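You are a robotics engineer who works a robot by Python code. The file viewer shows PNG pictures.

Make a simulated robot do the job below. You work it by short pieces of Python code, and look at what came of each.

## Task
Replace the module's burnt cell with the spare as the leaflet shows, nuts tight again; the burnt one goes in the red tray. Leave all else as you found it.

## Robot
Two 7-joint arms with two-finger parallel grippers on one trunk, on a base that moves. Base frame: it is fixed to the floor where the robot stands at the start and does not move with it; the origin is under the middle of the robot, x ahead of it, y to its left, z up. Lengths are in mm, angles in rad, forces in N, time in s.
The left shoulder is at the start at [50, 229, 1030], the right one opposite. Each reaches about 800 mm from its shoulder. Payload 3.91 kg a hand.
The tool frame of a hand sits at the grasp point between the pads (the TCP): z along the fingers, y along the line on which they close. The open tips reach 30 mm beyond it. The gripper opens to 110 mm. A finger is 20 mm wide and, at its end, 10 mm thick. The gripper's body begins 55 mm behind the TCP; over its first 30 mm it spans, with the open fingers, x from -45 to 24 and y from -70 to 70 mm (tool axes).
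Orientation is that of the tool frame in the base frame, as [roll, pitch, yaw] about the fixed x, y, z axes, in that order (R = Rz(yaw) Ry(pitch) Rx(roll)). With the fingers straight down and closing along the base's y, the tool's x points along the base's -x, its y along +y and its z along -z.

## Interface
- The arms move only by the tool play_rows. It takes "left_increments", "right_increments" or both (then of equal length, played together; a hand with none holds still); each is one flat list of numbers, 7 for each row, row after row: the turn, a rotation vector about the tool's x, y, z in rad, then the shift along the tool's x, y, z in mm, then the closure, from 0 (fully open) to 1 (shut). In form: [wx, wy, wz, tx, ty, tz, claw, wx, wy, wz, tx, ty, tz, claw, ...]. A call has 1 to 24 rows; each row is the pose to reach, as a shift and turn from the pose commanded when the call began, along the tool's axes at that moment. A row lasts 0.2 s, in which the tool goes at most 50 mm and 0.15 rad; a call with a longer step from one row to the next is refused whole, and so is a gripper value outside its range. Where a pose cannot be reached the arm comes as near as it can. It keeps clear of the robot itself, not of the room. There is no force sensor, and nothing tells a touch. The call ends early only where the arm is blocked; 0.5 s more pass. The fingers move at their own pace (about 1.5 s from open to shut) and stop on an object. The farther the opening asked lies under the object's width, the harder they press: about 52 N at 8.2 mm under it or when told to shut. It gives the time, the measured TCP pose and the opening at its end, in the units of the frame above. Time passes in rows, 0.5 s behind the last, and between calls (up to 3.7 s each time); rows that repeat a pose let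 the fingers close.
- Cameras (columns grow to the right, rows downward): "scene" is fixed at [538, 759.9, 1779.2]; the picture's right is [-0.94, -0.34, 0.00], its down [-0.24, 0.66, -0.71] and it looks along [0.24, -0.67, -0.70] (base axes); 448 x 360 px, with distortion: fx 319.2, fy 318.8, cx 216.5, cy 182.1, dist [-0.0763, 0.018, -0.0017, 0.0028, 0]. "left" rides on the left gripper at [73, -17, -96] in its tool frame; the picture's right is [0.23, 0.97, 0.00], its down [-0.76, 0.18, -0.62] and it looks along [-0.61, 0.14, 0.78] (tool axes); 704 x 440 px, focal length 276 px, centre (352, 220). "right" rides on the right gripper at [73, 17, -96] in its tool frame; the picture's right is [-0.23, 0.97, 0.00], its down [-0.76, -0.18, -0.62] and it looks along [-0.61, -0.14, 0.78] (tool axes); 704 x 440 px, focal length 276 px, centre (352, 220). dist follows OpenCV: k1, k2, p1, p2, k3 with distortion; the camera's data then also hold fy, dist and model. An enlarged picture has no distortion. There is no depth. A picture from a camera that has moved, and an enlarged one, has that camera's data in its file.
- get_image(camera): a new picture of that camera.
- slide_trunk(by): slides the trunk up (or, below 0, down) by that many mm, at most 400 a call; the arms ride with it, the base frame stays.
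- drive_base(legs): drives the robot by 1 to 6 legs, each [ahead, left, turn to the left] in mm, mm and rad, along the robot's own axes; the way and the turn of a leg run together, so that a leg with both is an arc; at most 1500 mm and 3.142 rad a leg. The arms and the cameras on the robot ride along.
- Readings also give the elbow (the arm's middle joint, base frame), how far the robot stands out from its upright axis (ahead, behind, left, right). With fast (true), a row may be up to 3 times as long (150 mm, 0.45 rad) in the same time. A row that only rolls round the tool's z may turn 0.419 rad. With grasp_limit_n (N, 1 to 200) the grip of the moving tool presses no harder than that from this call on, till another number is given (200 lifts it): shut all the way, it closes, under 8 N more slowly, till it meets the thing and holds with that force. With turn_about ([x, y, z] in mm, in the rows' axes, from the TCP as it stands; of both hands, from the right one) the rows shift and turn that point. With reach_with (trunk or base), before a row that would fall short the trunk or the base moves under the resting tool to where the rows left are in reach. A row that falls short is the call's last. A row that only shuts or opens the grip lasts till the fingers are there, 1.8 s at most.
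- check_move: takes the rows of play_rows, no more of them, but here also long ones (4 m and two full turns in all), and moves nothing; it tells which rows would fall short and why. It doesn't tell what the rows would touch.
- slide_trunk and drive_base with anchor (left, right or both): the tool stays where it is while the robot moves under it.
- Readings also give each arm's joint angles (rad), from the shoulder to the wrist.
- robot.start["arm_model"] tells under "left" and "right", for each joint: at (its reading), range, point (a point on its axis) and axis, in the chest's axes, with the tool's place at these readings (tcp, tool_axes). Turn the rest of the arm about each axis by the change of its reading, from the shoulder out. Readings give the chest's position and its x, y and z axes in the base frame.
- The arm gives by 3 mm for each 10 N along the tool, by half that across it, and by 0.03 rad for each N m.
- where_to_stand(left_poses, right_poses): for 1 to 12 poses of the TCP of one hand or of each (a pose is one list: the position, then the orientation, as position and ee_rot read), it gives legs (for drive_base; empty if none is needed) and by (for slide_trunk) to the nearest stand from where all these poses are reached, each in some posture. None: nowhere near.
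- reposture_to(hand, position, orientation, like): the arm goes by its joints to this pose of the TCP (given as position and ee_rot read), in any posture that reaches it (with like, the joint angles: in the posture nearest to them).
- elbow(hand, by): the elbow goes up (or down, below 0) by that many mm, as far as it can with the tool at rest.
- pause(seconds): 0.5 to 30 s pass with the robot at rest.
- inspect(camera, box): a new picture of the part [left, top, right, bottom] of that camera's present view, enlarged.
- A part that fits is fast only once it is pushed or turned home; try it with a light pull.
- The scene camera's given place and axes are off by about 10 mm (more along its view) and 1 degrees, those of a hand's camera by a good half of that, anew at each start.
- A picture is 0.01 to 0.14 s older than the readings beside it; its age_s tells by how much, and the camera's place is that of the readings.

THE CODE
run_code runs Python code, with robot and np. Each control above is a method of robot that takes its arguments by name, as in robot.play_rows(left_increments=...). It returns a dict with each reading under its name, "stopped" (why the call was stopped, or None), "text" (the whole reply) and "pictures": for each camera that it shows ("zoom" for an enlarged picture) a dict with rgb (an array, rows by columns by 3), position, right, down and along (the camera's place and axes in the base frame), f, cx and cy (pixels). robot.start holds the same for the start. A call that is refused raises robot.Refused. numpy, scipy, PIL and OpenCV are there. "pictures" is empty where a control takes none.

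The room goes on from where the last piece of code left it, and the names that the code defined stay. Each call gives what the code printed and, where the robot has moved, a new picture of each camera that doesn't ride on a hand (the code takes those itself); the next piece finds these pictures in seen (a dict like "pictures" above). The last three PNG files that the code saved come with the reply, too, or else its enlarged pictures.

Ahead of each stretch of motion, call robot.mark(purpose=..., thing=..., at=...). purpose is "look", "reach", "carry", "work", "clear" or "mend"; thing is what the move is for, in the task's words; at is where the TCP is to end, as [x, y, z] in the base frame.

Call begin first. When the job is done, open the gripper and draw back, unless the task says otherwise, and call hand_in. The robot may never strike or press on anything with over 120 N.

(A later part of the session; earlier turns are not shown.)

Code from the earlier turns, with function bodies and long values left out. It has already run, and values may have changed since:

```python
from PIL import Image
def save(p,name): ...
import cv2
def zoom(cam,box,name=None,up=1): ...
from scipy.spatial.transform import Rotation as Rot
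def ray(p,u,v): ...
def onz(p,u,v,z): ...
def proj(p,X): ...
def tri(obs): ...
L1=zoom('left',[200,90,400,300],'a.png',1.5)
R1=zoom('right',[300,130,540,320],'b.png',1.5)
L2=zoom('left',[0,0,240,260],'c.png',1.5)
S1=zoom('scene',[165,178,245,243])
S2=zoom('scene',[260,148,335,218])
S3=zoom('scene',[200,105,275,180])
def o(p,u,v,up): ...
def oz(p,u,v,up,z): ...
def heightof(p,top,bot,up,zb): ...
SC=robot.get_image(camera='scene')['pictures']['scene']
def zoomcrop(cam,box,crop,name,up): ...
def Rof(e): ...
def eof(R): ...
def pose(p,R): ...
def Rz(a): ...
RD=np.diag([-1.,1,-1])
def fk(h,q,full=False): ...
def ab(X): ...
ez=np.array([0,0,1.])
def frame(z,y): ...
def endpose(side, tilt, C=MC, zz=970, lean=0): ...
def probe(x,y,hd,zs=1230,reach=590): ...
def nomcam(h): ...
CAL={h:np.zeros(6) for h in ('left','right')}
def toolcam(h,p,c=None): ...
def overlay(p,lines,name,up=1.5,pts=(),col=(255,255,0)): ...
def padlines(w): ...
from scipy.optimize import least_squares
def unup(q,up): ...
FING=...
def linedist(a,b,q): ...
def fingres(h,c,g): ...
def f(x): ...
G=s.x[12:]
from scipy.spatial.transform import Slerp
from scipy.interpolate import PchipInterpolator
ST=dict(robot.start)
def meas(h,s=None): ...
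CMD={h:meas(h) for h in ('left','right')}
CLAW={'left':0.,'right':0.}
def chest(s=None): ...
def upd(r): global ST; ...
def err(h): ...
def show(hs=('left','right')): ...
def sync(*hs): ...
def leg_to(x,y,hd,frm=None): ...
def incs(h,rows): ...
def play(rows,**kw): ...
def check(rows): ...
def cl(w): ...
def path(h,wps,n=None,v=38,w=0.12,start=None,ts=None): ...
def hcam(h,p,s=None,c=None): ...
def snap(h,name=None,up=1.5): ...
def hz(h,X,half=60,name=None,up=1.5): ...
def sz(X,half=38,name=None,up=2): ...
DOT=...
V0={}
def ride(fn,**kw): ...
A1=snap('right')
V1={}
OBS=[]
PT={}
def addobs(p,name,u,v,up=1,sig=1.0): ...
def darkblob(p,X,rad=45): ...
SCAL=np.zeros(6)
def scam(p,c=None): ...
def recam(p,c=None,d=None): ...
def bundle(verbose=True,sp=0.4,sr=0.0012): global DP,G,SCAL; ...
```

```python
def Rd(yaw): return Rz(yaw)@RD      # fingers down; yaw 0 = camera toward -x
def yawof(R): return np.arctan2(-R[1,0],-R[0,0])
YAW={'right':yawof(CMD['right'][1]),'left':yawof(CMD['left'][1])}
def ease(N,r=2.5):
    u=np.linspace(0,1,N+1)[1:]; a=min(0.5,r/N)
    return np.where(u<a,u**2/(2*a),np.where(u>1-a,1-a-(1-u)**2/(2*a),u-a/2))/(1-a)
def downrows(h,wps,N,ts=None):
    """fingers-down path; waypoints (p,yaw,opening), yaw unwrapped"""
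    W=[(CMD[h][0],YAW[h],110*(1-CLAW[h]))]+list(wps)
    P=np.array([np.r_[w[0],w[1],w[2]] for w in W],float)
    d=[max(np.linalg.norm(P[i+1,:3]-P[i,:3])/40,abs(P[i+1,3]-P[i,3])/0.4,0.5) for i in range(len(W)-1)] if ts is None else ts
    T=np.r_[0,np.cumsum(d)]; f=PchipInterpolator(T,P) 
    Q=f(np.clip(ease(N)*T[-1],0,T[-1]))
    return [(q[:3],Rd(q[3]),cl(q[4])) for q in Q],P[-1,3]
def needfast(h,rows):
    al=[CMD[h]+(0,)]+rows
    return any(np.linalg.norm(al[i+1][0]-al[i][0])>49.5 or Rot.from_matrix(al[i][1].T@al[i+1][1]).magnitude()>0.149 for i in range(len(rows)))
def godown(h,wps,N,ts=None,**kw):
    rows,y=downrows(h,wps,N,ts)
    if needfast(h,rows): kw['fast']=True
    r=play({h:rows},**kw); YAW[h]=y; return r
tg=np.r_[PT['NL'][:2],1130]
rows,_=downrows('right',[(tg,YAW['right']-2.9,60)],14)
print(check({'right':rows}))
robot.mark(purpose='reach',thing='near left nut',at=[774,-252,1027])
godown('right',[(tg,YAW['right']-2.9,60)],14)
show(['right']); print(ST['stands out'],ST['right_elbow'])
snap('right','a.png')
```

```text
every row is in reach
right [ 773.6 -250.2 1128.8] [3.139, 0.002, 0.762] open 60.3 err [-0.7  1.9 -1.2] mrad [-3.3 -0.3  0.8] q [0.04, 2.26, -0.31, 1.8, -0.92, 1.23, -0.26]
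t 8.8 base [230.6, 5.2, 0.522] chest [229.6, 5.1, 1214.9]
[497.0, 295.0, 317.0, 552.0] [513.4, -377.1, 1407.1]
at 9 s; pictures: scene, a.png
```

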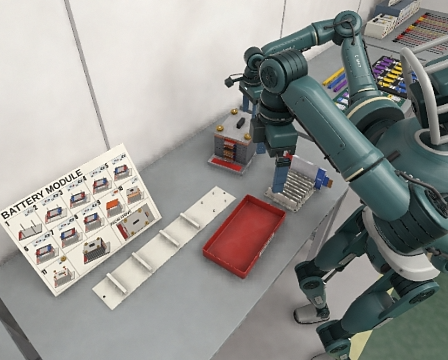

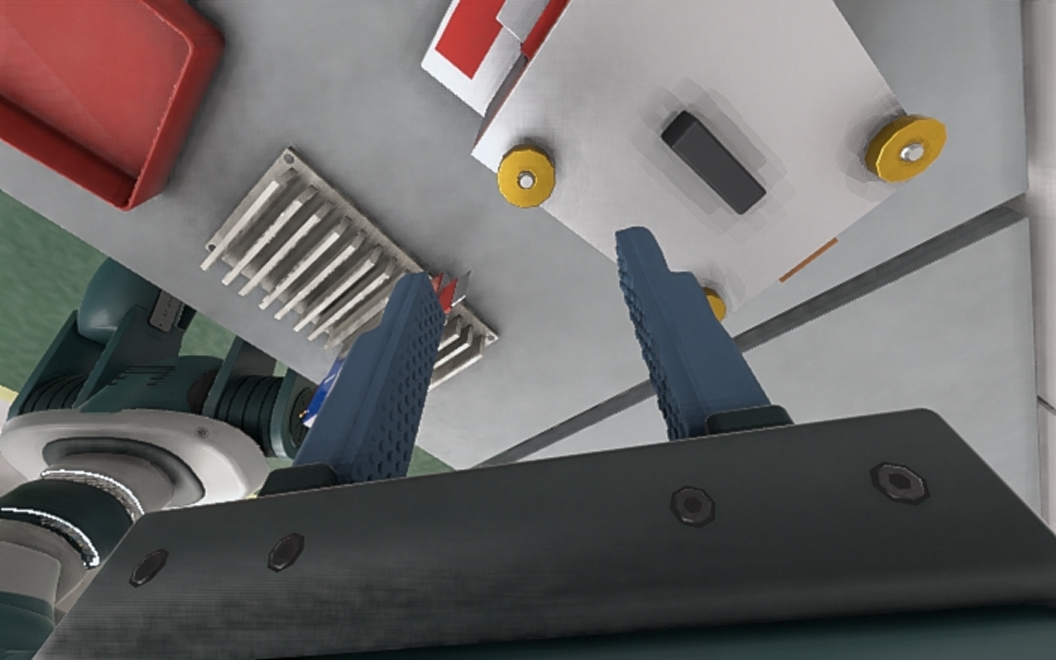

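```python
V2={}
V2['NL']=hz('right',PT['NL']+[0,0,-5],59,'a.png')
V2['FR']=hz('right',PT['FR'],59,'b.png')
for k in ('rackFL','rackNL','rackFR'):
    X=PT.get(k,DOT[k]+[8,-3,-10]); p=hz('right',X,59); q=darkblob(p,X,40); print(k,q,proj(p,X)); V2[k]=p
    if q is not None: addobs(p,k,*q,1,0.7)
V2['h']=hz('right',[828,-330,1010],59,'c.png')
for k in ('NL','FR'): print(k,(proj(V2[k],PT[k])+.5)*1.5-.5)
```

```text
rackFL None [352.1 220.2]
rackNL [337.1 206. ] [352.5 220.1]
rackFR None [352.3 219.9]
NL [528.5 350.8]
FR [527.8 330.5]
at 9 s; pictures: a.png, b.png, c.png
```

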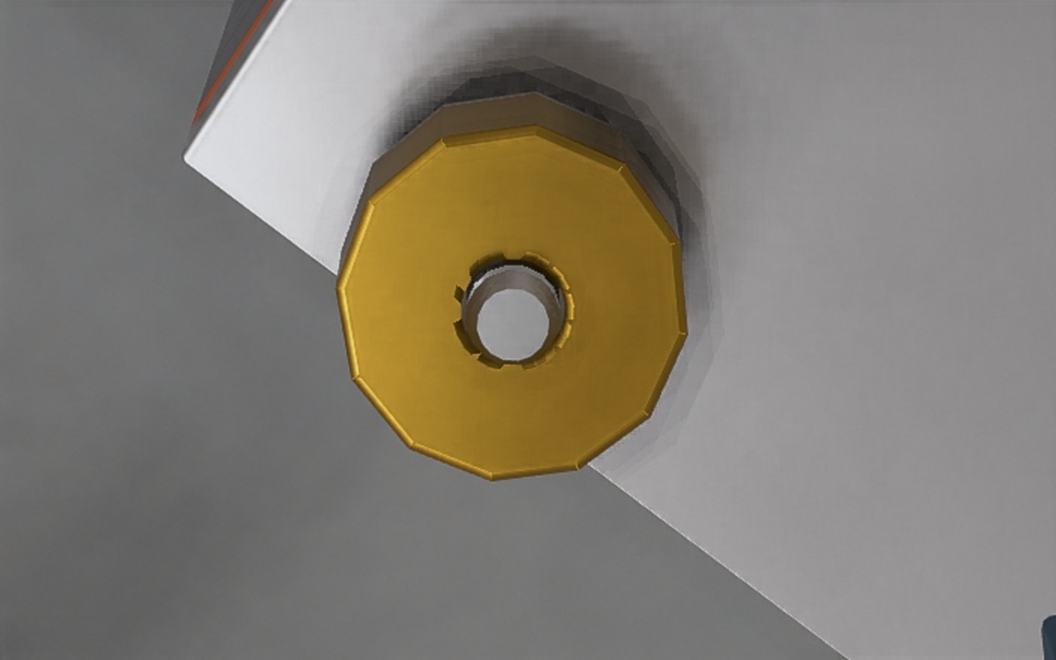

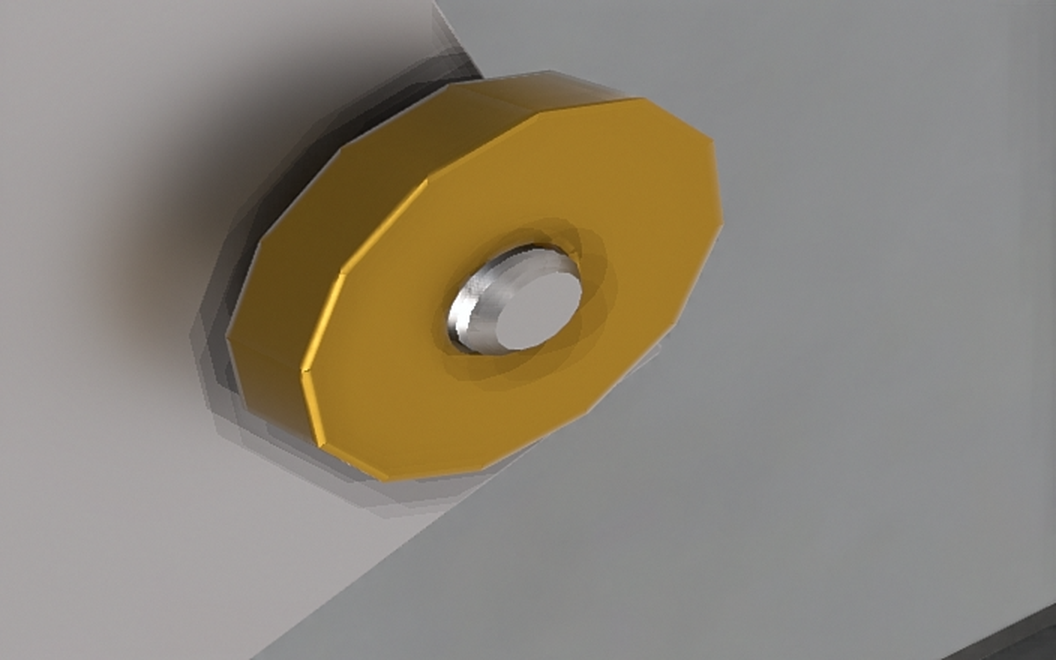

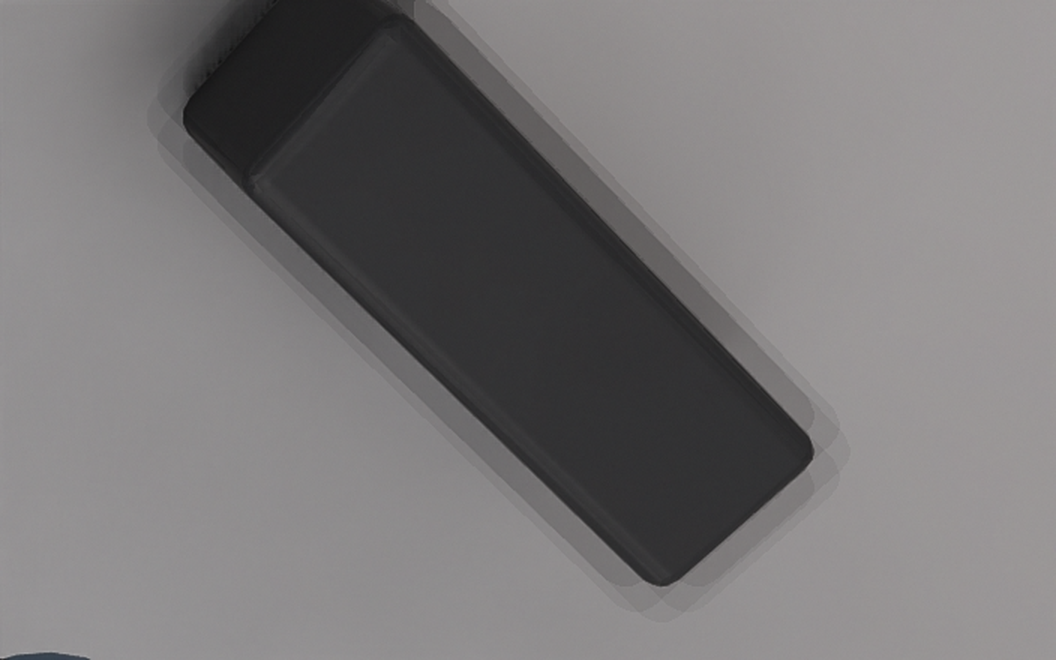

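```python
addobs(V2['NL'],'NL',513,325,1.5,1); addobs(V2['FR'],'FR',538,313,1.5,1); addobs(V2['NL'],'cNL',183,156,1.5,1.5)
Image.fromarray(np.vstack([np.hstack([V2[k]['rgb'][120:320,232:472] for k in ('rackFL','rackNL','rackFR')])])).resize((1440,400)).save('a.png')
bundle()
def polyfit12(p,Q,up,C):
    p=recam(p,None,DP.get((p['hand'],)+tuple(np.round(p['X'],2))+tuple(np.round(p['R'][:,0],3))))
    def f(x):
        W=np.array([oz(p,*q,up,x[0])[:2]-C[:2] for q in Q]); return np.hypot(*W.T)-x[1]
    s=least_squares(f,[C[2]-4,16]); W=np.array([oz(p,*q,up,s.x[0])[:2]-C[:2] for q in Q])
    a=np.angle(np.mean(np.exp(12j*np.arctan2(W[:,1],W[:,0]))))/12
    return s.x,a,s.fun
print(polyfit12(V2['NL'],[(537,126),(623,164),(680,241),(688,335),(651,416),(580,469),(492,480),(410,448),(352,379),(336,289),(368,203),(443,140)],1.5,PT['NL']))
print(polyfit12(V2['FR'],[(538,111),(643,97),(713,140),(722,224),(676,324),(589,412),(484,468),(386,481),(318,447),(301,372),(340,272),(426,178)],1.5,PT['FR']))
```

```text
L [-5.5741 -0.043   8.5303  0.0091 -0.0032  0.0002] 
R [-1.6546  0.4204  6.0734  0.0005 -0.0045 -0.0036] +- [0.6811 0.263  1.2514 0.0011 0.0017 0.0015] 
G [ 1.7643 -0.7035 -0.052 ] S [ -1.277  -11.661  -17.6941   0.0005  -0.0041   0.0087] cost 41.00482826410912 60
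FL [ 897.8 -264.6 1013. ] [1.  0.9 1.8]
FR [ 882.  -404.3 1011.5] [0.8 1.2 1.7]
NL [ 775.2 -250.3 1012.1] [0.5 0.5 1.4]
NR [ 758.8 -389.4 1011.7] [0.9 1.4 2.2]
board [803.3 -52.6 866.1] [0.7 0.6 1.6]
cFL [ 912.  -237.7  996.4] [1.  0.9 1.8]
cNL [ 768.  -221.4  994.5] [0.5 0.4 1.4]
pA [785.8 -14.  873.4] [0.7 0.6 1.7]
pB [841.5 -34.8 873.7] [0.8 0.7 1.7]
pC [808.5  46.8 873.7] [0.7 0.6 1.7]
pD [864.3  25.8 873.8] [0.8 0.8 1.8]
rackFL [ 651.1 -100.4  869.6] [0.6 0.5 1.5]
rackNL [531.1 -55.4 870.6] [0.5 0.4 1.5]
rackNR [ 444.8 -284.9  869.5] [0.9 0.5 1.8]
(array([1008.8,   14.9]), np.float64(-0.11329529016862537), array([ 0. , -0. ,  0.1,  0. ,  0. ,  0. , -0.1, -0. ,  0. ,  0. , -0.1, -0. ]))
(array([1008.1,   15. ]), np.float64(-0.11387117763934844), array([ 0.2,  0.2,  0.1,  0. ,  0.1,  0. , -0.2, -0.2, -0.1, -0.1, -0. , -0. ]))
at 9 s; pictures: a.png
```

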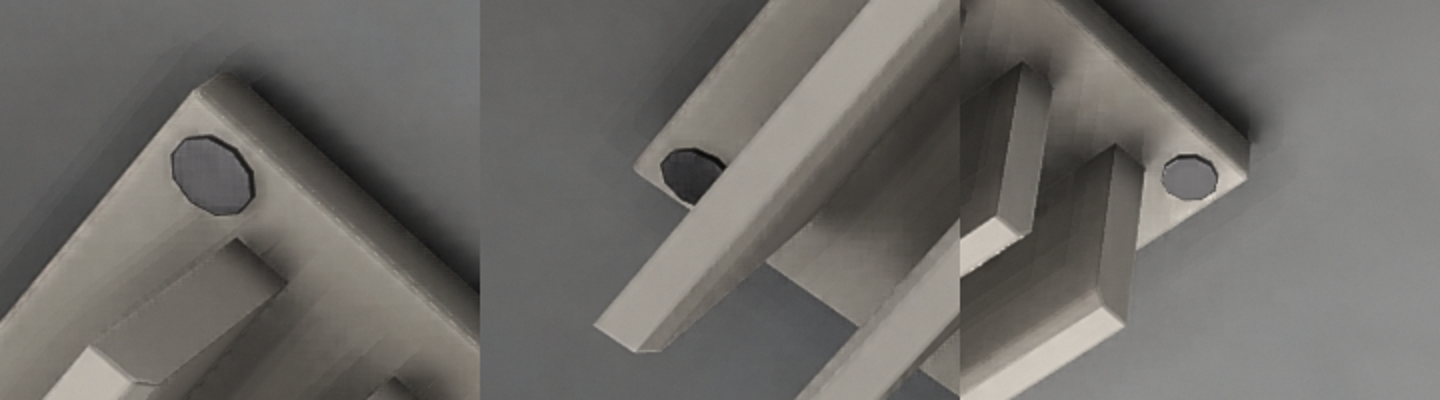

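```python
OBS[:]=[o_ for o_ in OBS if not (o_[1]=='rackNL' and o_[0].get('hand')=='right')]
addobs(V2['rackFL'],'rackFL',232+unup(214,2),120+unup(175,2),1,0.8); addobs(V2['rackFR'],'rackFR',232+unup(1189-960,2),120+unup(177,2),1,0.8)
bundle(False)
TH=-0.1135; FLAT0=TH+np.pi/12
y0=FLAT0-10*np.pi/6
c=PT['NL'][:2]; print(PT['NL'])
godown('right',[(np.r_[c,1075],y0+0.5,46),(np.r_[c,1031],y0,44)],13,ts=[6,3])
show(['right']); print(ST['stands out'],ST['right_elbow'])
V3={}
V3['full']=snap('right','a.png'); V3['NL']=hz('right',PT['NL']+[0,0,-5],80,'b.png')
```

```text
[ 775.1 -250.5 1011.4]
right [ 775.7 -250.2 1031.6] [3.138, 0.0, -1.945] open 44.4 err [0.6 0.3 0.6] mrad [1.3 3.3 1.1] q [-0.25, 2.34, -0.41, 1.85, -0.82, 0.84, 2.37]
t 11.8 base [230.6, 5.1, 0.522] chest [229.5, 4.1, 1213.8]
[497.0, 295.0, 317.0, 551.0] [558.6, -334.0, 1412.6]
at 12 s; pictures: scene, a.png, b.png
```

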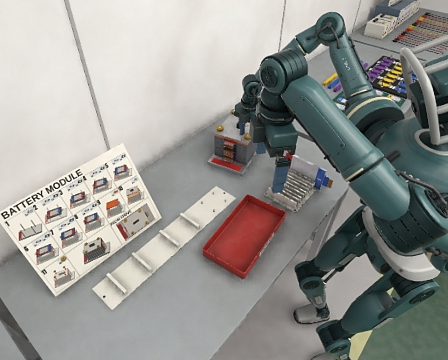

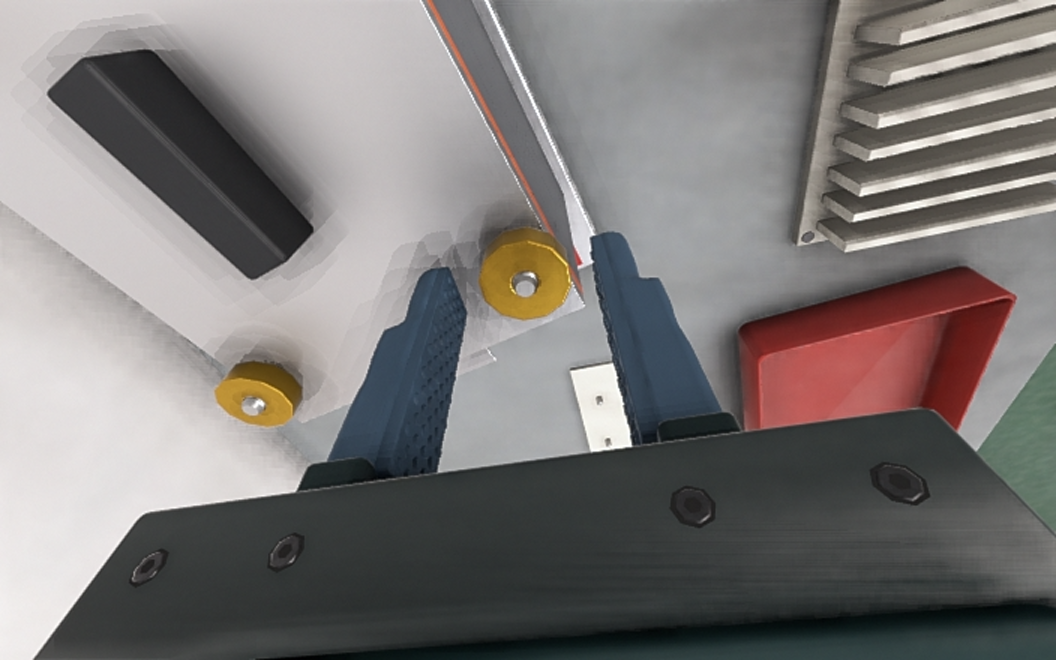

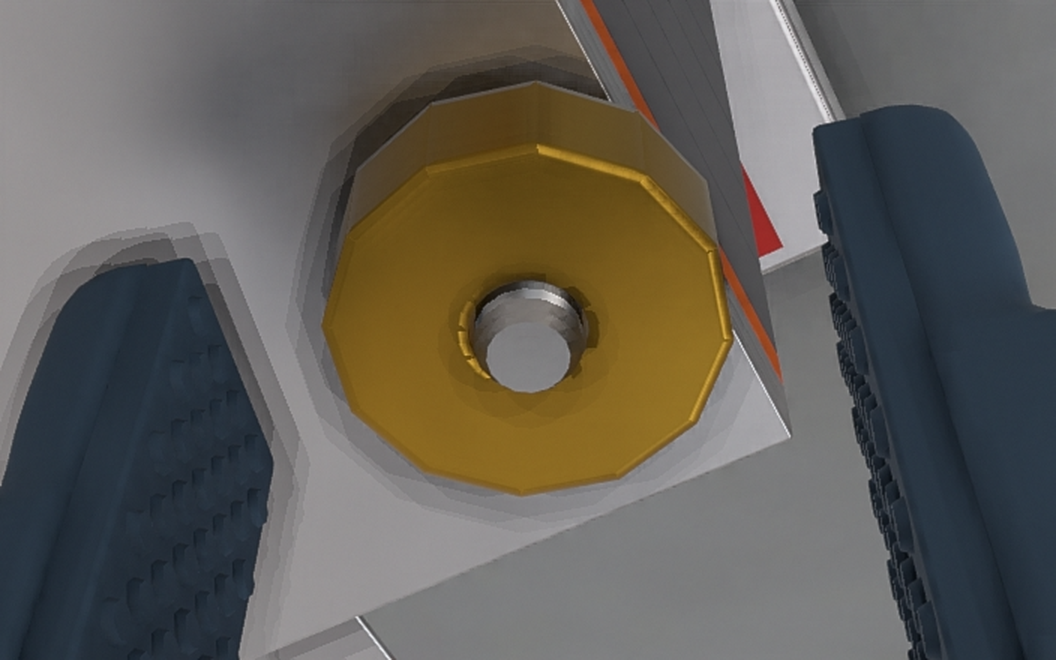

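```python
addobs(V3['NL'],'NL',528,357,1.5,1); addobs(V3['NL'],'cNL',792,438,1.5,1.5)
FING['right']+= [(V3['NL'],-1,44.4,[(191,257),(273,461),None,None]),(V3['NL'],1,44.4,[(812,127),None,None,None])]
def fingres(h,c,g):
    res=[]
    for p,s,w,Q in FING[h]:
        cam=toolcam(h,p,c); Q=[None if q is None else unup(q,1.5) for q in Q]; y=s*(w/2+g[0]); hw=10+g[2]; zt=30+g[1]; k=p['f']/760*1.5
        A=proj(cam,[hw,y,zt]);B=proj(cam,[-hw,y,zt]);A2=proj(cam,[hw,y,-30]);B2=proj(cam,[-hw,y,-30])
        if Q[0] is not None: res+=list((A-Q[0])/k)
        if Q[1] is not None: res+=list((B-Q[1])/k)
        if Q[2] is not None: res+=[linedist(A,A2,Q[2])/4]
        if Q[3] is not None: res+=[linedist(B,B2,Q[3])/k]
    return res
V3['FL']=hz('right',PT['FL'],59,'a.png')
p=hz('right',PT['rackFL'],59,'b.png'); V3['rackFL']=p
V3['pB']=hz('right',PT['pB'],59,'c.png')
print([(proj(V3[k],PT[k])+.5)*1.5-.5 for k in ('FL','rackFL','pB')])
```

```text
[array([528.3, 330.2]), array([527.5, 330.1]), array([527.7, 330.2])]
at 12 s; pictures: a.png, b.png, c.png
```

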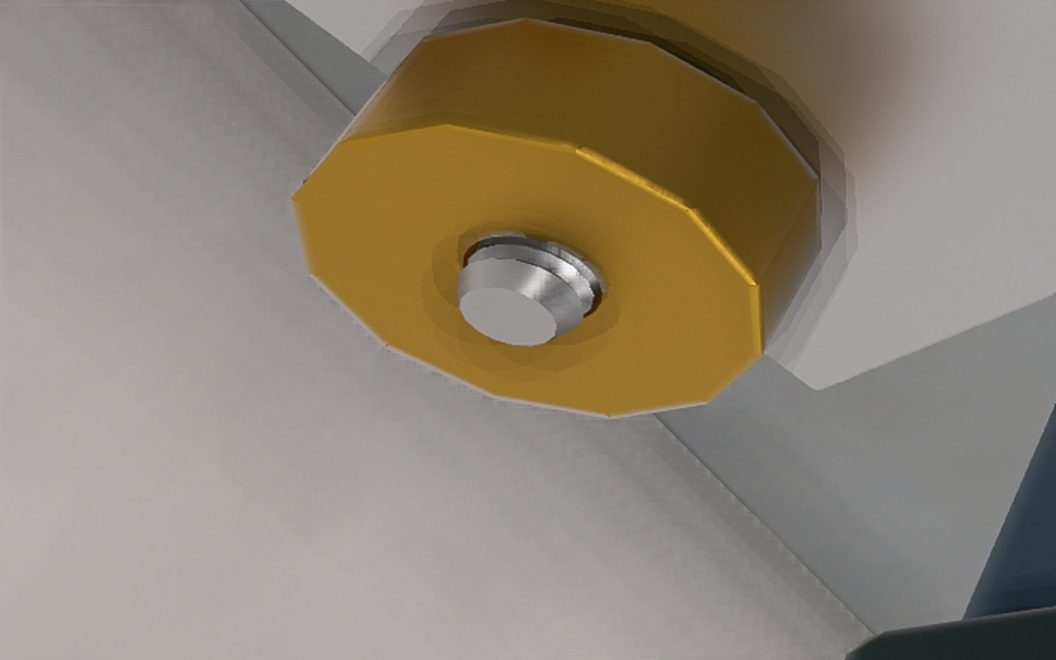

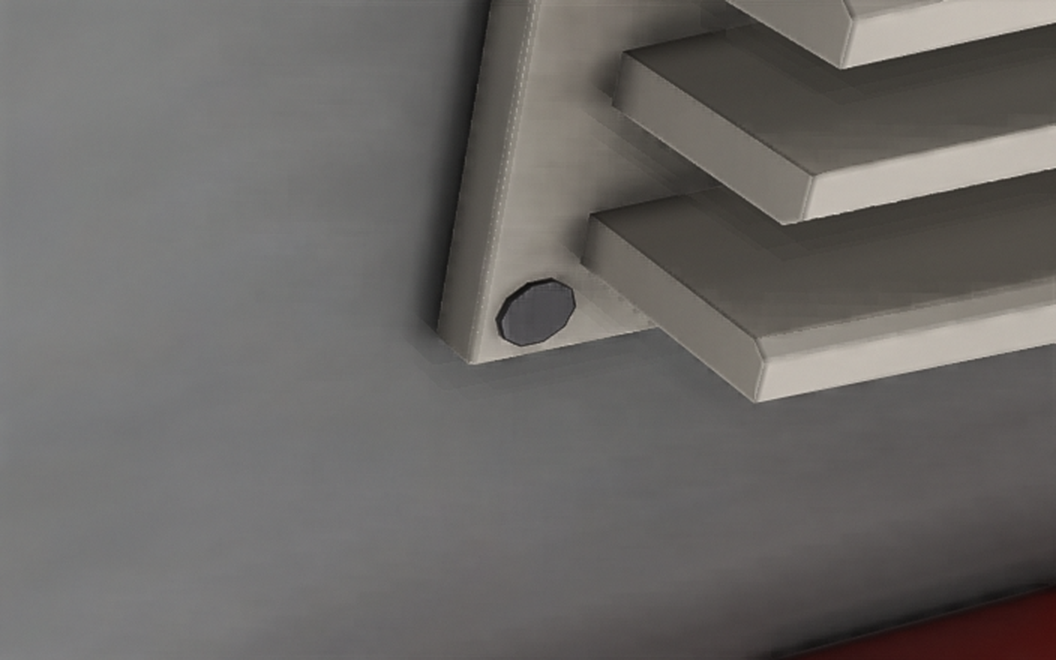

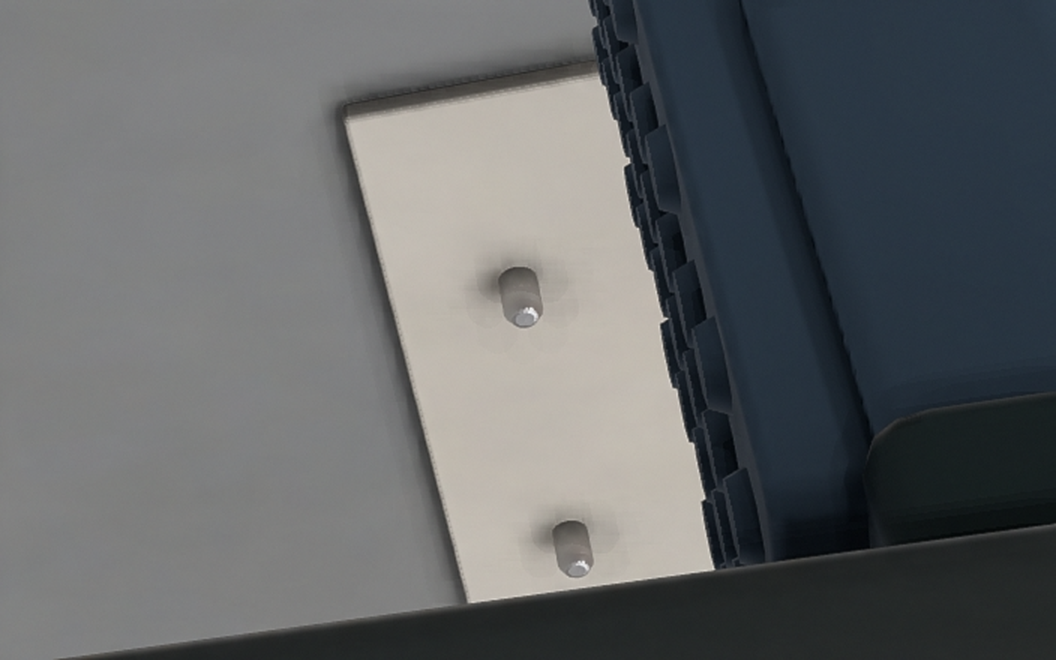

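```python
addobs(V3['FL'],'FL',508,316,1.5,1); addobs(V3['FL'],'cFL',817,391,1.5,2); addobs(V3['rackFL'],'rackFL',537,313,1.5,1)
addobs(V3['pB'],'pB',524,319,1.5,1); addobs(V3['pB'],'pD',577,570,1.5,1)
bundle()
def key(p): return (p['hand'],)+tuple(np.round(p['X'],2))+tuple(np.round(p['R'][:,0],3))
def bc(p): return recam(p,None,DP.get(key(p)))
print(polyfit12(V3['NL'],[(538,144),(644,173),(717,247),(733,339),(696,423),(620,478),(523,495),(424,472),(350,412),(321,328),(348,235),(427,166)],1.5,PT['NL']))
p=bc(V3['NL'])
print('nut side',heightof(p,(538,146),(536,82),1.5,998.5))
print('DP',DP[key(V3['NL'])]*[1,1,1,1000,1000,1000])
for a,b in [('NL','NR'),('FL','FR'),('NL','FL'),('NR','FR')]: print(a,b,np.linalg.norm(PT[a]-PT[b]))
print('peg base',heightof(bc(V3['pB']),(524,319),(518,280),1.5,865))
```

```text
L [-6.661   0.5183  9.7219  0.0109 -0.0005  0.002 ] 
R [-2.981   0.3514  7.3849  0.0001 -0.0021 -0.0016] +- [0.3836 0.2011 1.0874 0.0008 0.0012 0.0013] 
G [ 0.9475 -0.8014 -0.2057] S [  4.6234 -10.4745 -18.068   -0.0004   0.0011   0.0064] cost 53.65585533386776 81
FL [ 897.6 -265.8 1011.2] [0.7 0.4 1.2]
FR [ 881.3 -405.3 1010.1] [0.6 1.  1.5]
NL [ 774.8 -250.8 1011.3] [0.3 0.3 1.1]
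NR [ 758.1 -390.2 1010.7] [0.9 1.3 2. ]
board [802.9 -53.8 864.2] [0.5 0.4 1.3]
cFL [ 912.2 -239.4  993.5] [0.7 0.5 1.2]
cNL [ 767.5 -222.   993.6] [0.3 0.3 1.1]
pA [785.5 -15.2 871.4] [0.5 0.5 1.4]
pB [841.5 -36.2 871.2] [0.5 0.5 1.3]
pC [808.4  45.7 871.4] [0.6 0.5 1.4]
pD [864.3  24.5 871.2] [0.6 0.6 1.3]
rackFL [ 650.5 -101.3  868.5] [0.4 0.3 1.2]
rackFR [ 564.9 -329.8  867.7] [0.5 0.4 1.3]
rackNL [530.5 -56.  870.1] [0.6 0.5 1.7]
rackNR [ 443.6 -284.7  870.2] [0.8 0.4 1.7]
(array([1008. ,   14.9]), np.float64(-0.11861213258169549), array([-0. ,  0.1,  0. , -0. ,  0. ,  0. , -0.1,  0. ,  0.1,  0. , -0.1, -0. ]))
nut side (array([ 765.8, -262.8,  998.5]), array([ 765.7, -262.8, 1008.5]))
DP [ 0.2  0.3 -0.1  0.9 -0.4 -0.4]
NL NR 140.32050171667805
FL FR 140.5360537438364
NL FL 123.70726305748934
NR FR 124.1168480508485
peg base (array([840.8, -37.8, 865. ]), array([841. , -37.9, 872.7]))
at 12 s; pictures: none, as the robot has not moved
```

```python
TH=-0.1185; FLAT0=TH+np.pi/12
def grip(h,w,**kw):
    p,R=CMD[h]; return play({h:[(p,R,cl(w))]},**kw)
def rollrows(h,ang,dz=0,step=0.41):
    N=int(np.ceil(abs(ang)/step))+1
    while True:
        e=ease(N,1.2)
        if np.abs(np.diff(np.r_[0,e])).max()*abs(ang)<=step: break
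        N+=1
    p,R=CMD[h]
    return [(p+ez*dz*x,Rz(ang*x)@R,CLAW[h]) for x in e]
def roll(h,ang,dz=0,step=0.41,**kw):
    rows=rollrows(h,ang,dz,step)
    if dz: kw['fast']=True
    r=play({h:rows},**kw); YAW[h]+=ang; return r
y0=FLAT0-10*np.pi/6
tg=CMD['right'][0]+np.array([-1.0,-0.8,-4.0])
godown('right',[(tg,y0,38)],2)
robot.mark(purpose='work',thing='near left nut',at=[775,-251,1028])
grip('right',0); show(['right'])
W0=hz('right',PT['NL']+[0,0,-5],80,'a.png')
roll('right',10*np.pi/6); show(['right'])
W1=hz('right',PT['NL']+[0,0,-5],80,'b.png')
```

```text
right [ 774.7 -252.2 1028.6] [3.138, -0.001, -1.956] open 27.7 err [ 0.6 -0.9  1.6] mrad [ 0.4  3.7 -4.9] q [-0.25, 2.33, -0.42, 1.85, -0.82, 0.83, 2.38]
t 13.4 base [230.6, 5.1, 0.522] chest [229.4, 4.2, 1213.8]
right [ 772.8 -251.2 1029.4] [3.138, 0.003, -2.999] open 27.0 err [-1.3  0.1  2.4] mrad [ 4.  -2.5 -0.7] q [0.22, 1.8, -0.39, 1.86, -1.4, 1.35, -2.56]
t 16.6 base [230.7, 5.1, 0.522] chest [229.4, 4.3, 1213.9]
at 17 s; pictures: scene, a.png, b.png
```

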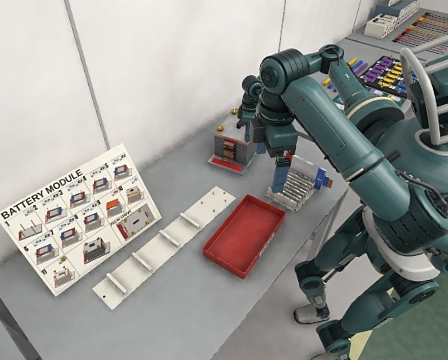

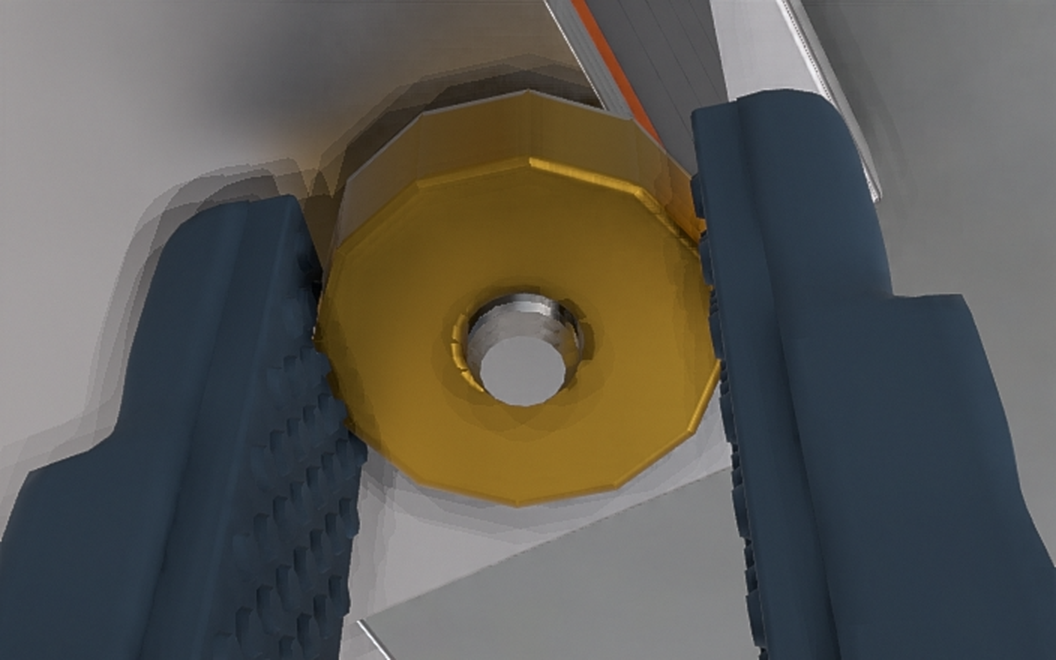

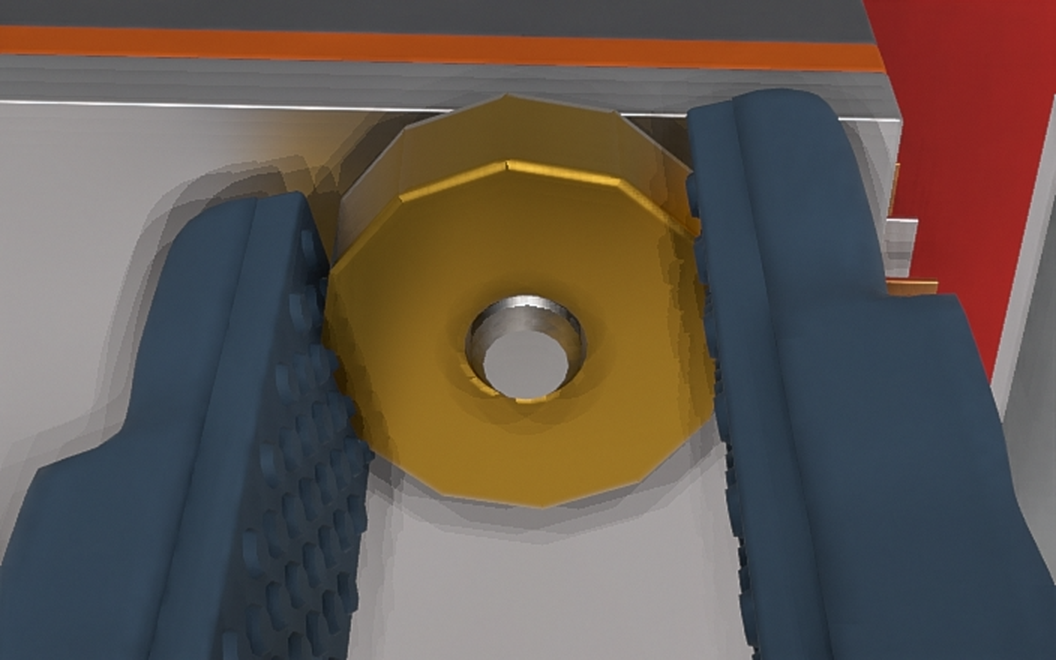

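```python
D30=np.pi/6
def stroke(h,n30,dz_back=0,dz=0,wopen=36,back=None,**kw):
    """open, wind back, grip, turn by n30*30 deg (positive = anticlockwise from above)"""
    ang=n30*D30; b=-ang if back is None else back*D30
    p,R=CMD[h]; CL=CLAW[h]; CLAW[h]=cl(wopen)
    rows=[(p,R,cl(wopen))]+rollrows(h,b,dz_back); CLAW[h]=CL
    rows+=[(rows[-1][0],rows[-1][1],1.0)]
    r=play({h:rows},**({'fast':True} if dz_back else {})); YAW[h]+=b
    if r['stopped']: return r
    z0=ST[h+'_position'][2]; o0=ST[h+'_opening']; e0=err(h)[0]; q0=ST[h+'_joint angles'][6]
    r=roll(h,ang,dz,**kw)
    e,w=err(h)
    print('t',ST['time_s'],'z',z0,'->',ST[h+'_position'][2],'open',o0,ST[h+'_opening'],'err',e0,e,'rot',w*1000,'q7',q0,ST[h+'_joint angles'][6])
    return r
CMD['right']=(CMD['right'][0],CMD['right'][1])
r=stroke('right',11,1.0,1.15)
W2=hz('right',PT['NL']+[0,0,-3],80,'a.png')
if not r['stopped']:
    r=stroke('right',11,0,1.15)
    W3=hz('right',PT['NL']+[0,0,-3],80,'b.png')
show(['right'])
```

```text
t 24.3 z 1028.1 -> 1030.2 open 28.3 26.6 err [ 1.2 -0.4  0.1] [1.4 0.4 1. ] rot [ 2.7 -0.6  3.3] q7 2.827 -2.567
t 32.4 z 1030.2 -> 1031.4 open 28.6 28.7 err [-0.5  0.3  1. ] [-0.7  0.3  1.1] rot [ 4.3 -4.4  0.3] q7 2.829 -2.564
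right [ 773.4 -251.  1031.4] [3.138, 0.005, -2.998] open 28.7 err [-0.7  0.3  1.1] mrad [ 4.3 -4.4  0.3] q [0.24, 1.8, -0.4, 1.86, -1.4, 1.36, -2.56]
t 32.4 base [230.6, 5.1, 0.522] chest [229.9, 5.8, 1214.8]
at 32 s; pictures: scene, a.png, b.png
```

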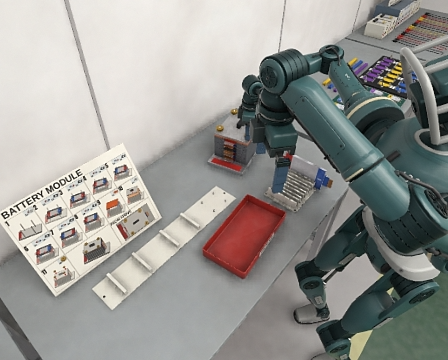

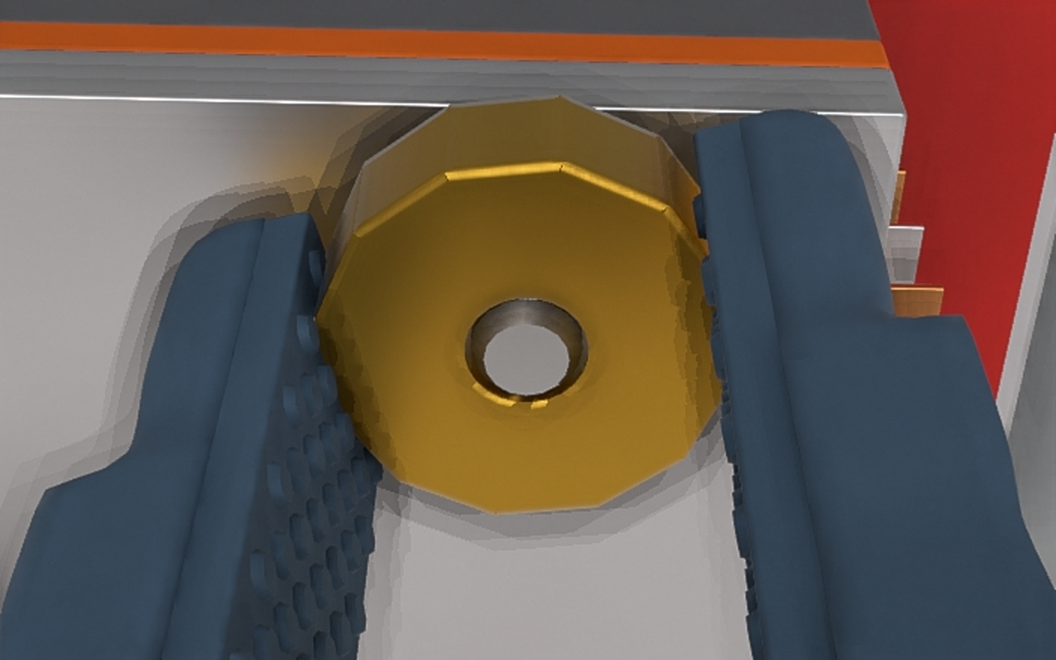

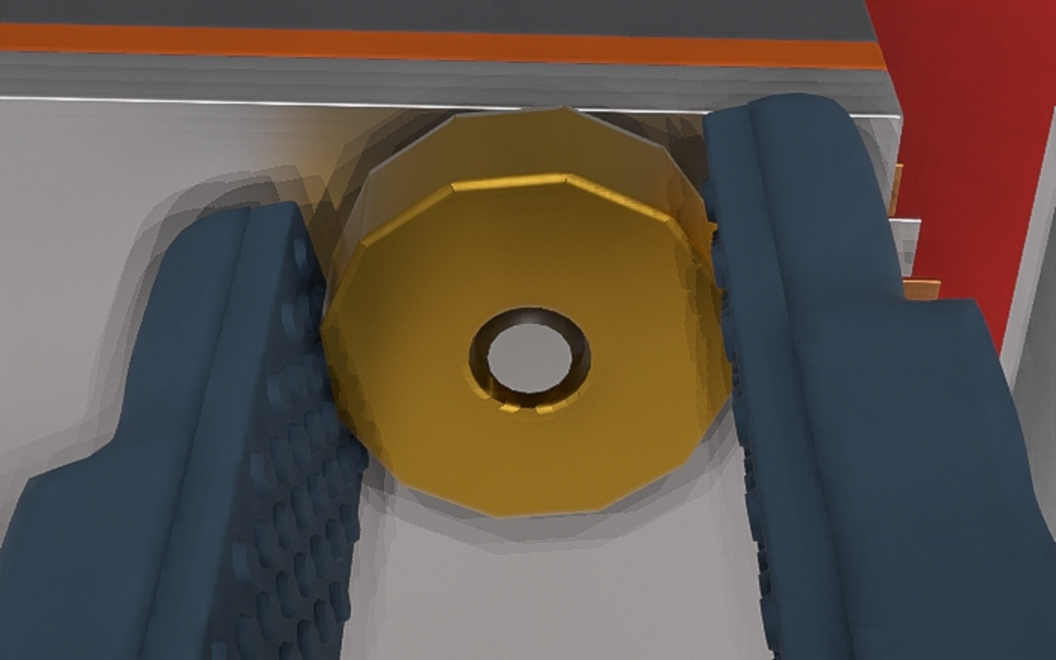

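```python
r=stroke('right',11,0,1.15+2.5)
W4=hz('right',PT['NL']+[0,0,-3],80,'a.png')
show(['right'])
```

```text
t 40.5 z 1030.5 -> 1032.5 open 28.7 28.7 err [-0.  -0.8  0.2] [-0.6 -0.7 -1.5] rot [ 2.3  2.3 -0.7] q7 2.857 -2.56
right [ 773.5 -252.  1032.5] [3.139, -0.002, -2.999] open 28.7 err [-0.6 -0.7 -1.5] mrad [ 2.3  2.3 -0.7] q [0.24, 1.79, -0.39, 1.86, -1.4, 1.38, -2.56]
t 40.5 base [230.6, 5.1, 0.522] chest [229.9, 4.0, 1215.0]
at 41 s; pictures: scene, a.png
```

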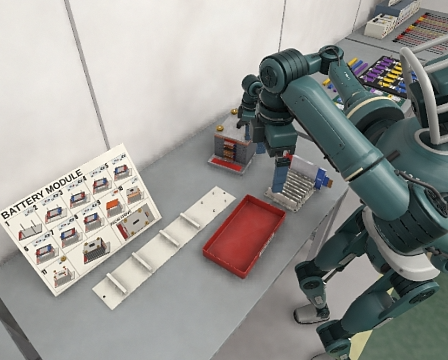

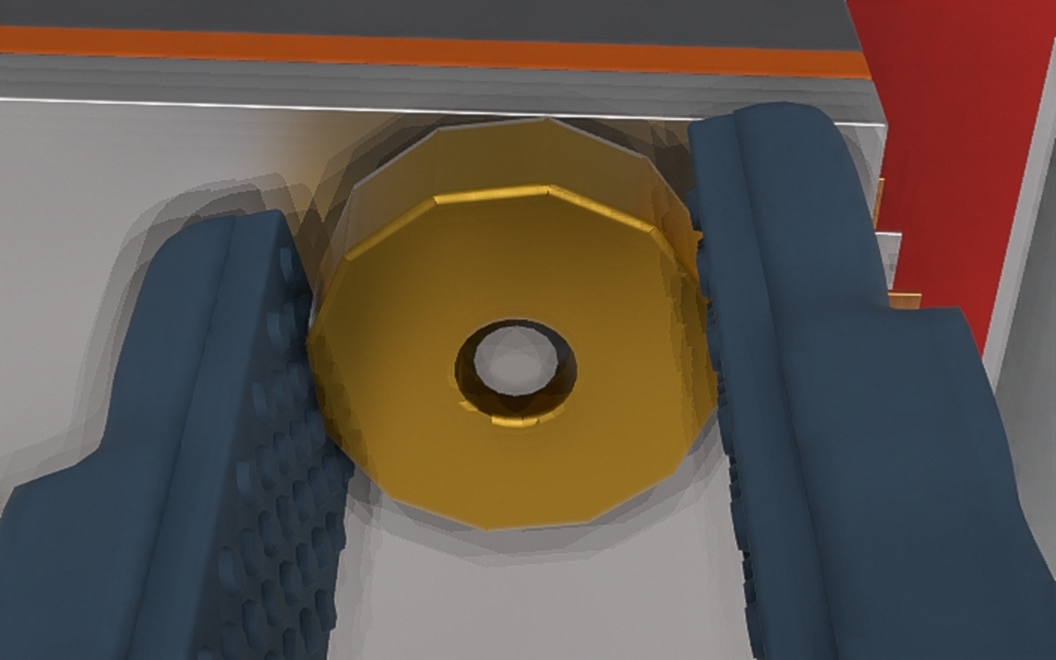

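```python
NS=4
for i in range(3):
    r=stroke('right',11,-2.5,1.15+2.5); NS+=1
    W=hz('right',PT['NL']+[0,0,-1],80,'abc'[i]+'.png')
    if r['stopped'] or err('right')[0][2]>-0.3: break
print(NS); show(['right'])
```

```text
t 48.8 z 1031.9 -> 1036.2 open 26.9 26.9 err [ 0.3 -1.1  0.4] [-0.2 -0.6  1.1] rot [1.8 5.3 5.3] q7 2.885 -2.566
5
right [ 773.9 -251.9 1036.2] [3.139, -0.005, -2.993] open 26.9 err [-0.2 -0.6  1.1] mrad [1.8 5.3 5.3] q [0.26, 1.78, -0.39, 1.86, -1.4, 1.4, -2.57]
t 48.8 base [230.6, 5.1, 0.522] chest [229.9, 4.2, 1215.0]
at 49 s; pictures: scene, a.png
```

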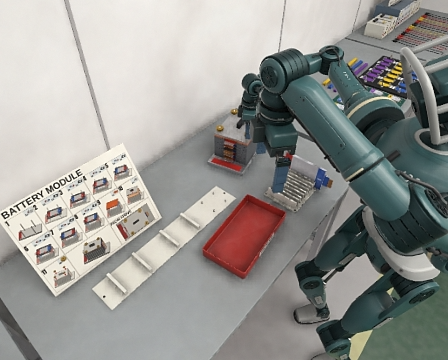

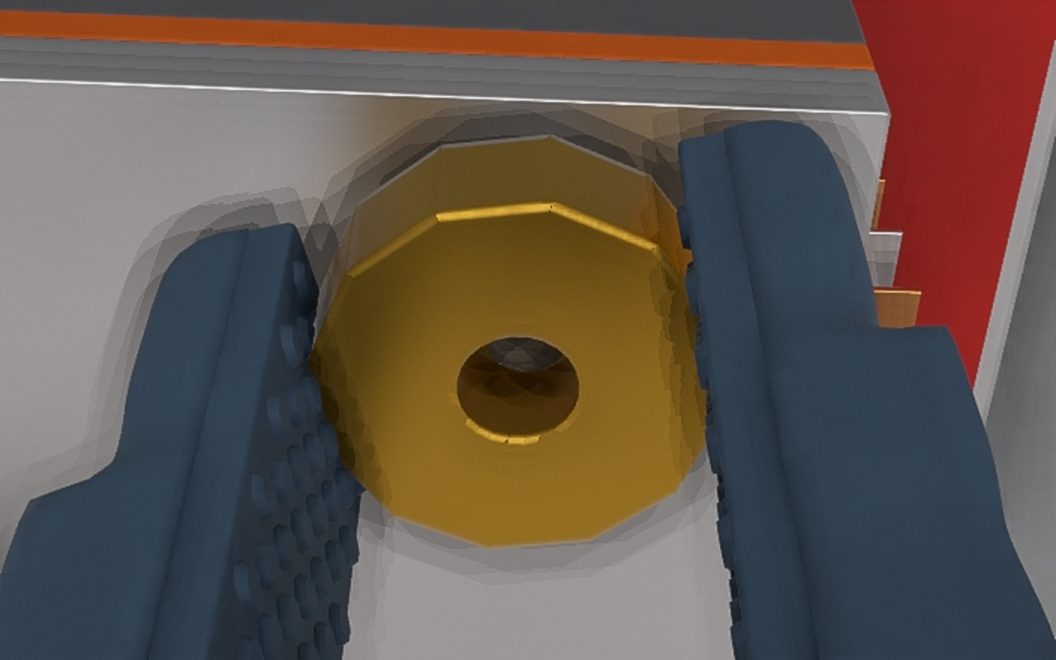

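```python
def nut_in_tool(p,Q,hole,up=1.5):
    t=toolcam(p['hand'],p)
    def f(x):
        W=np.array([oz(t,*q,up,x[2])[:2]-x[:2] for q in Q]); H=oz(t,*hole,up,x[2])[:2]-x[:2]
        return np.r_[np.hypot(*W.T)-14.9,H*2]
    s=least_squares(f,[0,0,19.]); return s.x,s.fun
print(nut_in_tool(W,[(552,202),(436,214),(346,275),(660,245),(491,547),(591,540),(676,491),(396,514)],(518,387)))
print(nut_in_tool(W4,[(549,185),(433,196),(342,257),(659,228),(489,530),(588,523),(673,473),(392,498)],(516,368)))
print(nut_in_tool(W0,[(529,157),(416,181),(333,252),(644,186),(521,507),(621,489),(697,435),(418,486)],(524,346)))
```

```text
(array([-1.1,  0.2, 18.6]), array([ 0. , -0. , -0. ,  0. , -0. ,  0.1,  0. , -0.1,  0. , -0.1]))
(array([-0.8,  0.2, 18.4]), array([-0.1, -0.1, -0. ,  0. ,  0. ,  0.2, -0. ,  0. ,  0.2,  0. ]))
(array([-0. ,  0.3, 18.5]), array([-0.1, -0. ,  0.1,  0.1, -0.2, -0.1,  0. ,  0.1, -0.1,  0. ]))
at 49 s; pictures: none, as the robot has not moved
```

```python
SCc=scam(SC)
for q in [(162,220),(55,297)]: X=onz(SCc,*q,862); print('leaflet foot',X,ab(X))
X,e=tri([(SCc,162,220),o(bc(A1),594,327,1.5)]); print(X,e)
print(oz(bc(A1),528,384,1.5,861))
print({k:ab(PT[k]) for k in ('pA','pB','pC','pD')})
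NUTOFF=np.array([-1.1,-0.1,0])
def over(pt,yaw,z,off): return np.r_[(np.array(pt)-Rd(yaw)@off)[:2],z]
yp=YAW['right']-2.2
p0=CMD['right'][0]
wps=[(p0+[0,0,22],YAW['right'],0),(np.array([790,-170,1075.]),YAW['right']-0.6,0),(over(PT['pD'],yp,975,NUTOFF)+[-4,-15,0],yp+0.1,0),(over(PT['pD'],yp,914,NUTOFF),yp,0)]
rows,_=downrows('right',wps,17,[2.5,2.5,5,3])
print(check({'right':rows})); print(np.array([r[0] for r in rows]))
```

```text
leaflet foot [969.3 146.8 862. ] [848.1 491.8]
leaflet foot [1140.   526.6  862. ] [867.7 907.7]
[976.4 140.7 855.9] [3.8489076219867506, 3.848907621986852]
[1154.5   66.3  861. ]
{'pA': array([736.4, 273.8]), 'pB': array([796.3, 274.7]), 'pC': array([735.4, 338.8]), 'pD': array([795.2, 339.6])}
every row is in reach
[[ 774.1 -251.3 1036.8]
 [ 774.1 -251.3 1041.8]
 [ 774.1 -251.3 1049.4]
 [ 774.1 -251.3 1056.8]
 [ 776.9 -235.6 1064.9]
 [ 783.6 -199.7 1072.4]
 [ 791.4 -164.6 1074.8]
 [ 803.2 -128.5 1067.1]
 [ 819.   -88.3 1050.6]
 [ 835.6  -49.  1028.8]
 [ 850.1  -15.9 1005. ]
 [ 859.3    6.   982.8]
 [ 862.1   14.7  964.2]
 [ 863.6   20.7  946. ]
 [ 864.6   24.4  928.7]
 [ 864.9   25.4  917.7]
 [ 864.9   25.4  914. ]]
at 49 s; pictures: scene
```

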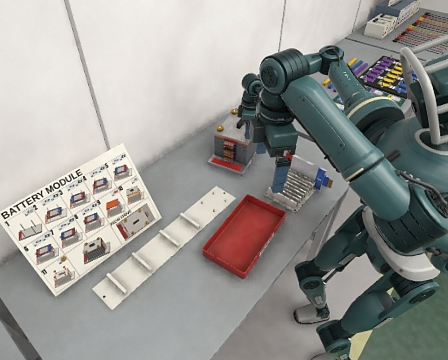

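```python
robot.mark(purpose='carry',thing='near left nut',at=[865,25,898])
godown('right',wps,17,[2.5,2.5,5,3]); show(['right'])
P1=snap('right','a.png')
V4={k:hz('right',PT[k],59,n) for k,n in (('pA','b.png'),('board','c.png'))}
```

```text
right [865.1  23.3 915.7] [-3.141, 0.004, 1.09] open 26.9 err [ 0.2 -2.1  1.7] mrad [-3.3  2.4  5.1] q [1.27, 0.71, -1.41, 1.18, -1.77, 1.45, -0.1]
t 54.4 base [230.6, 5.1, 0.522] chest [228.6, 3.4, 1217.0]
at 54 s; pictures: scene, a.png, b.png, c.png
```

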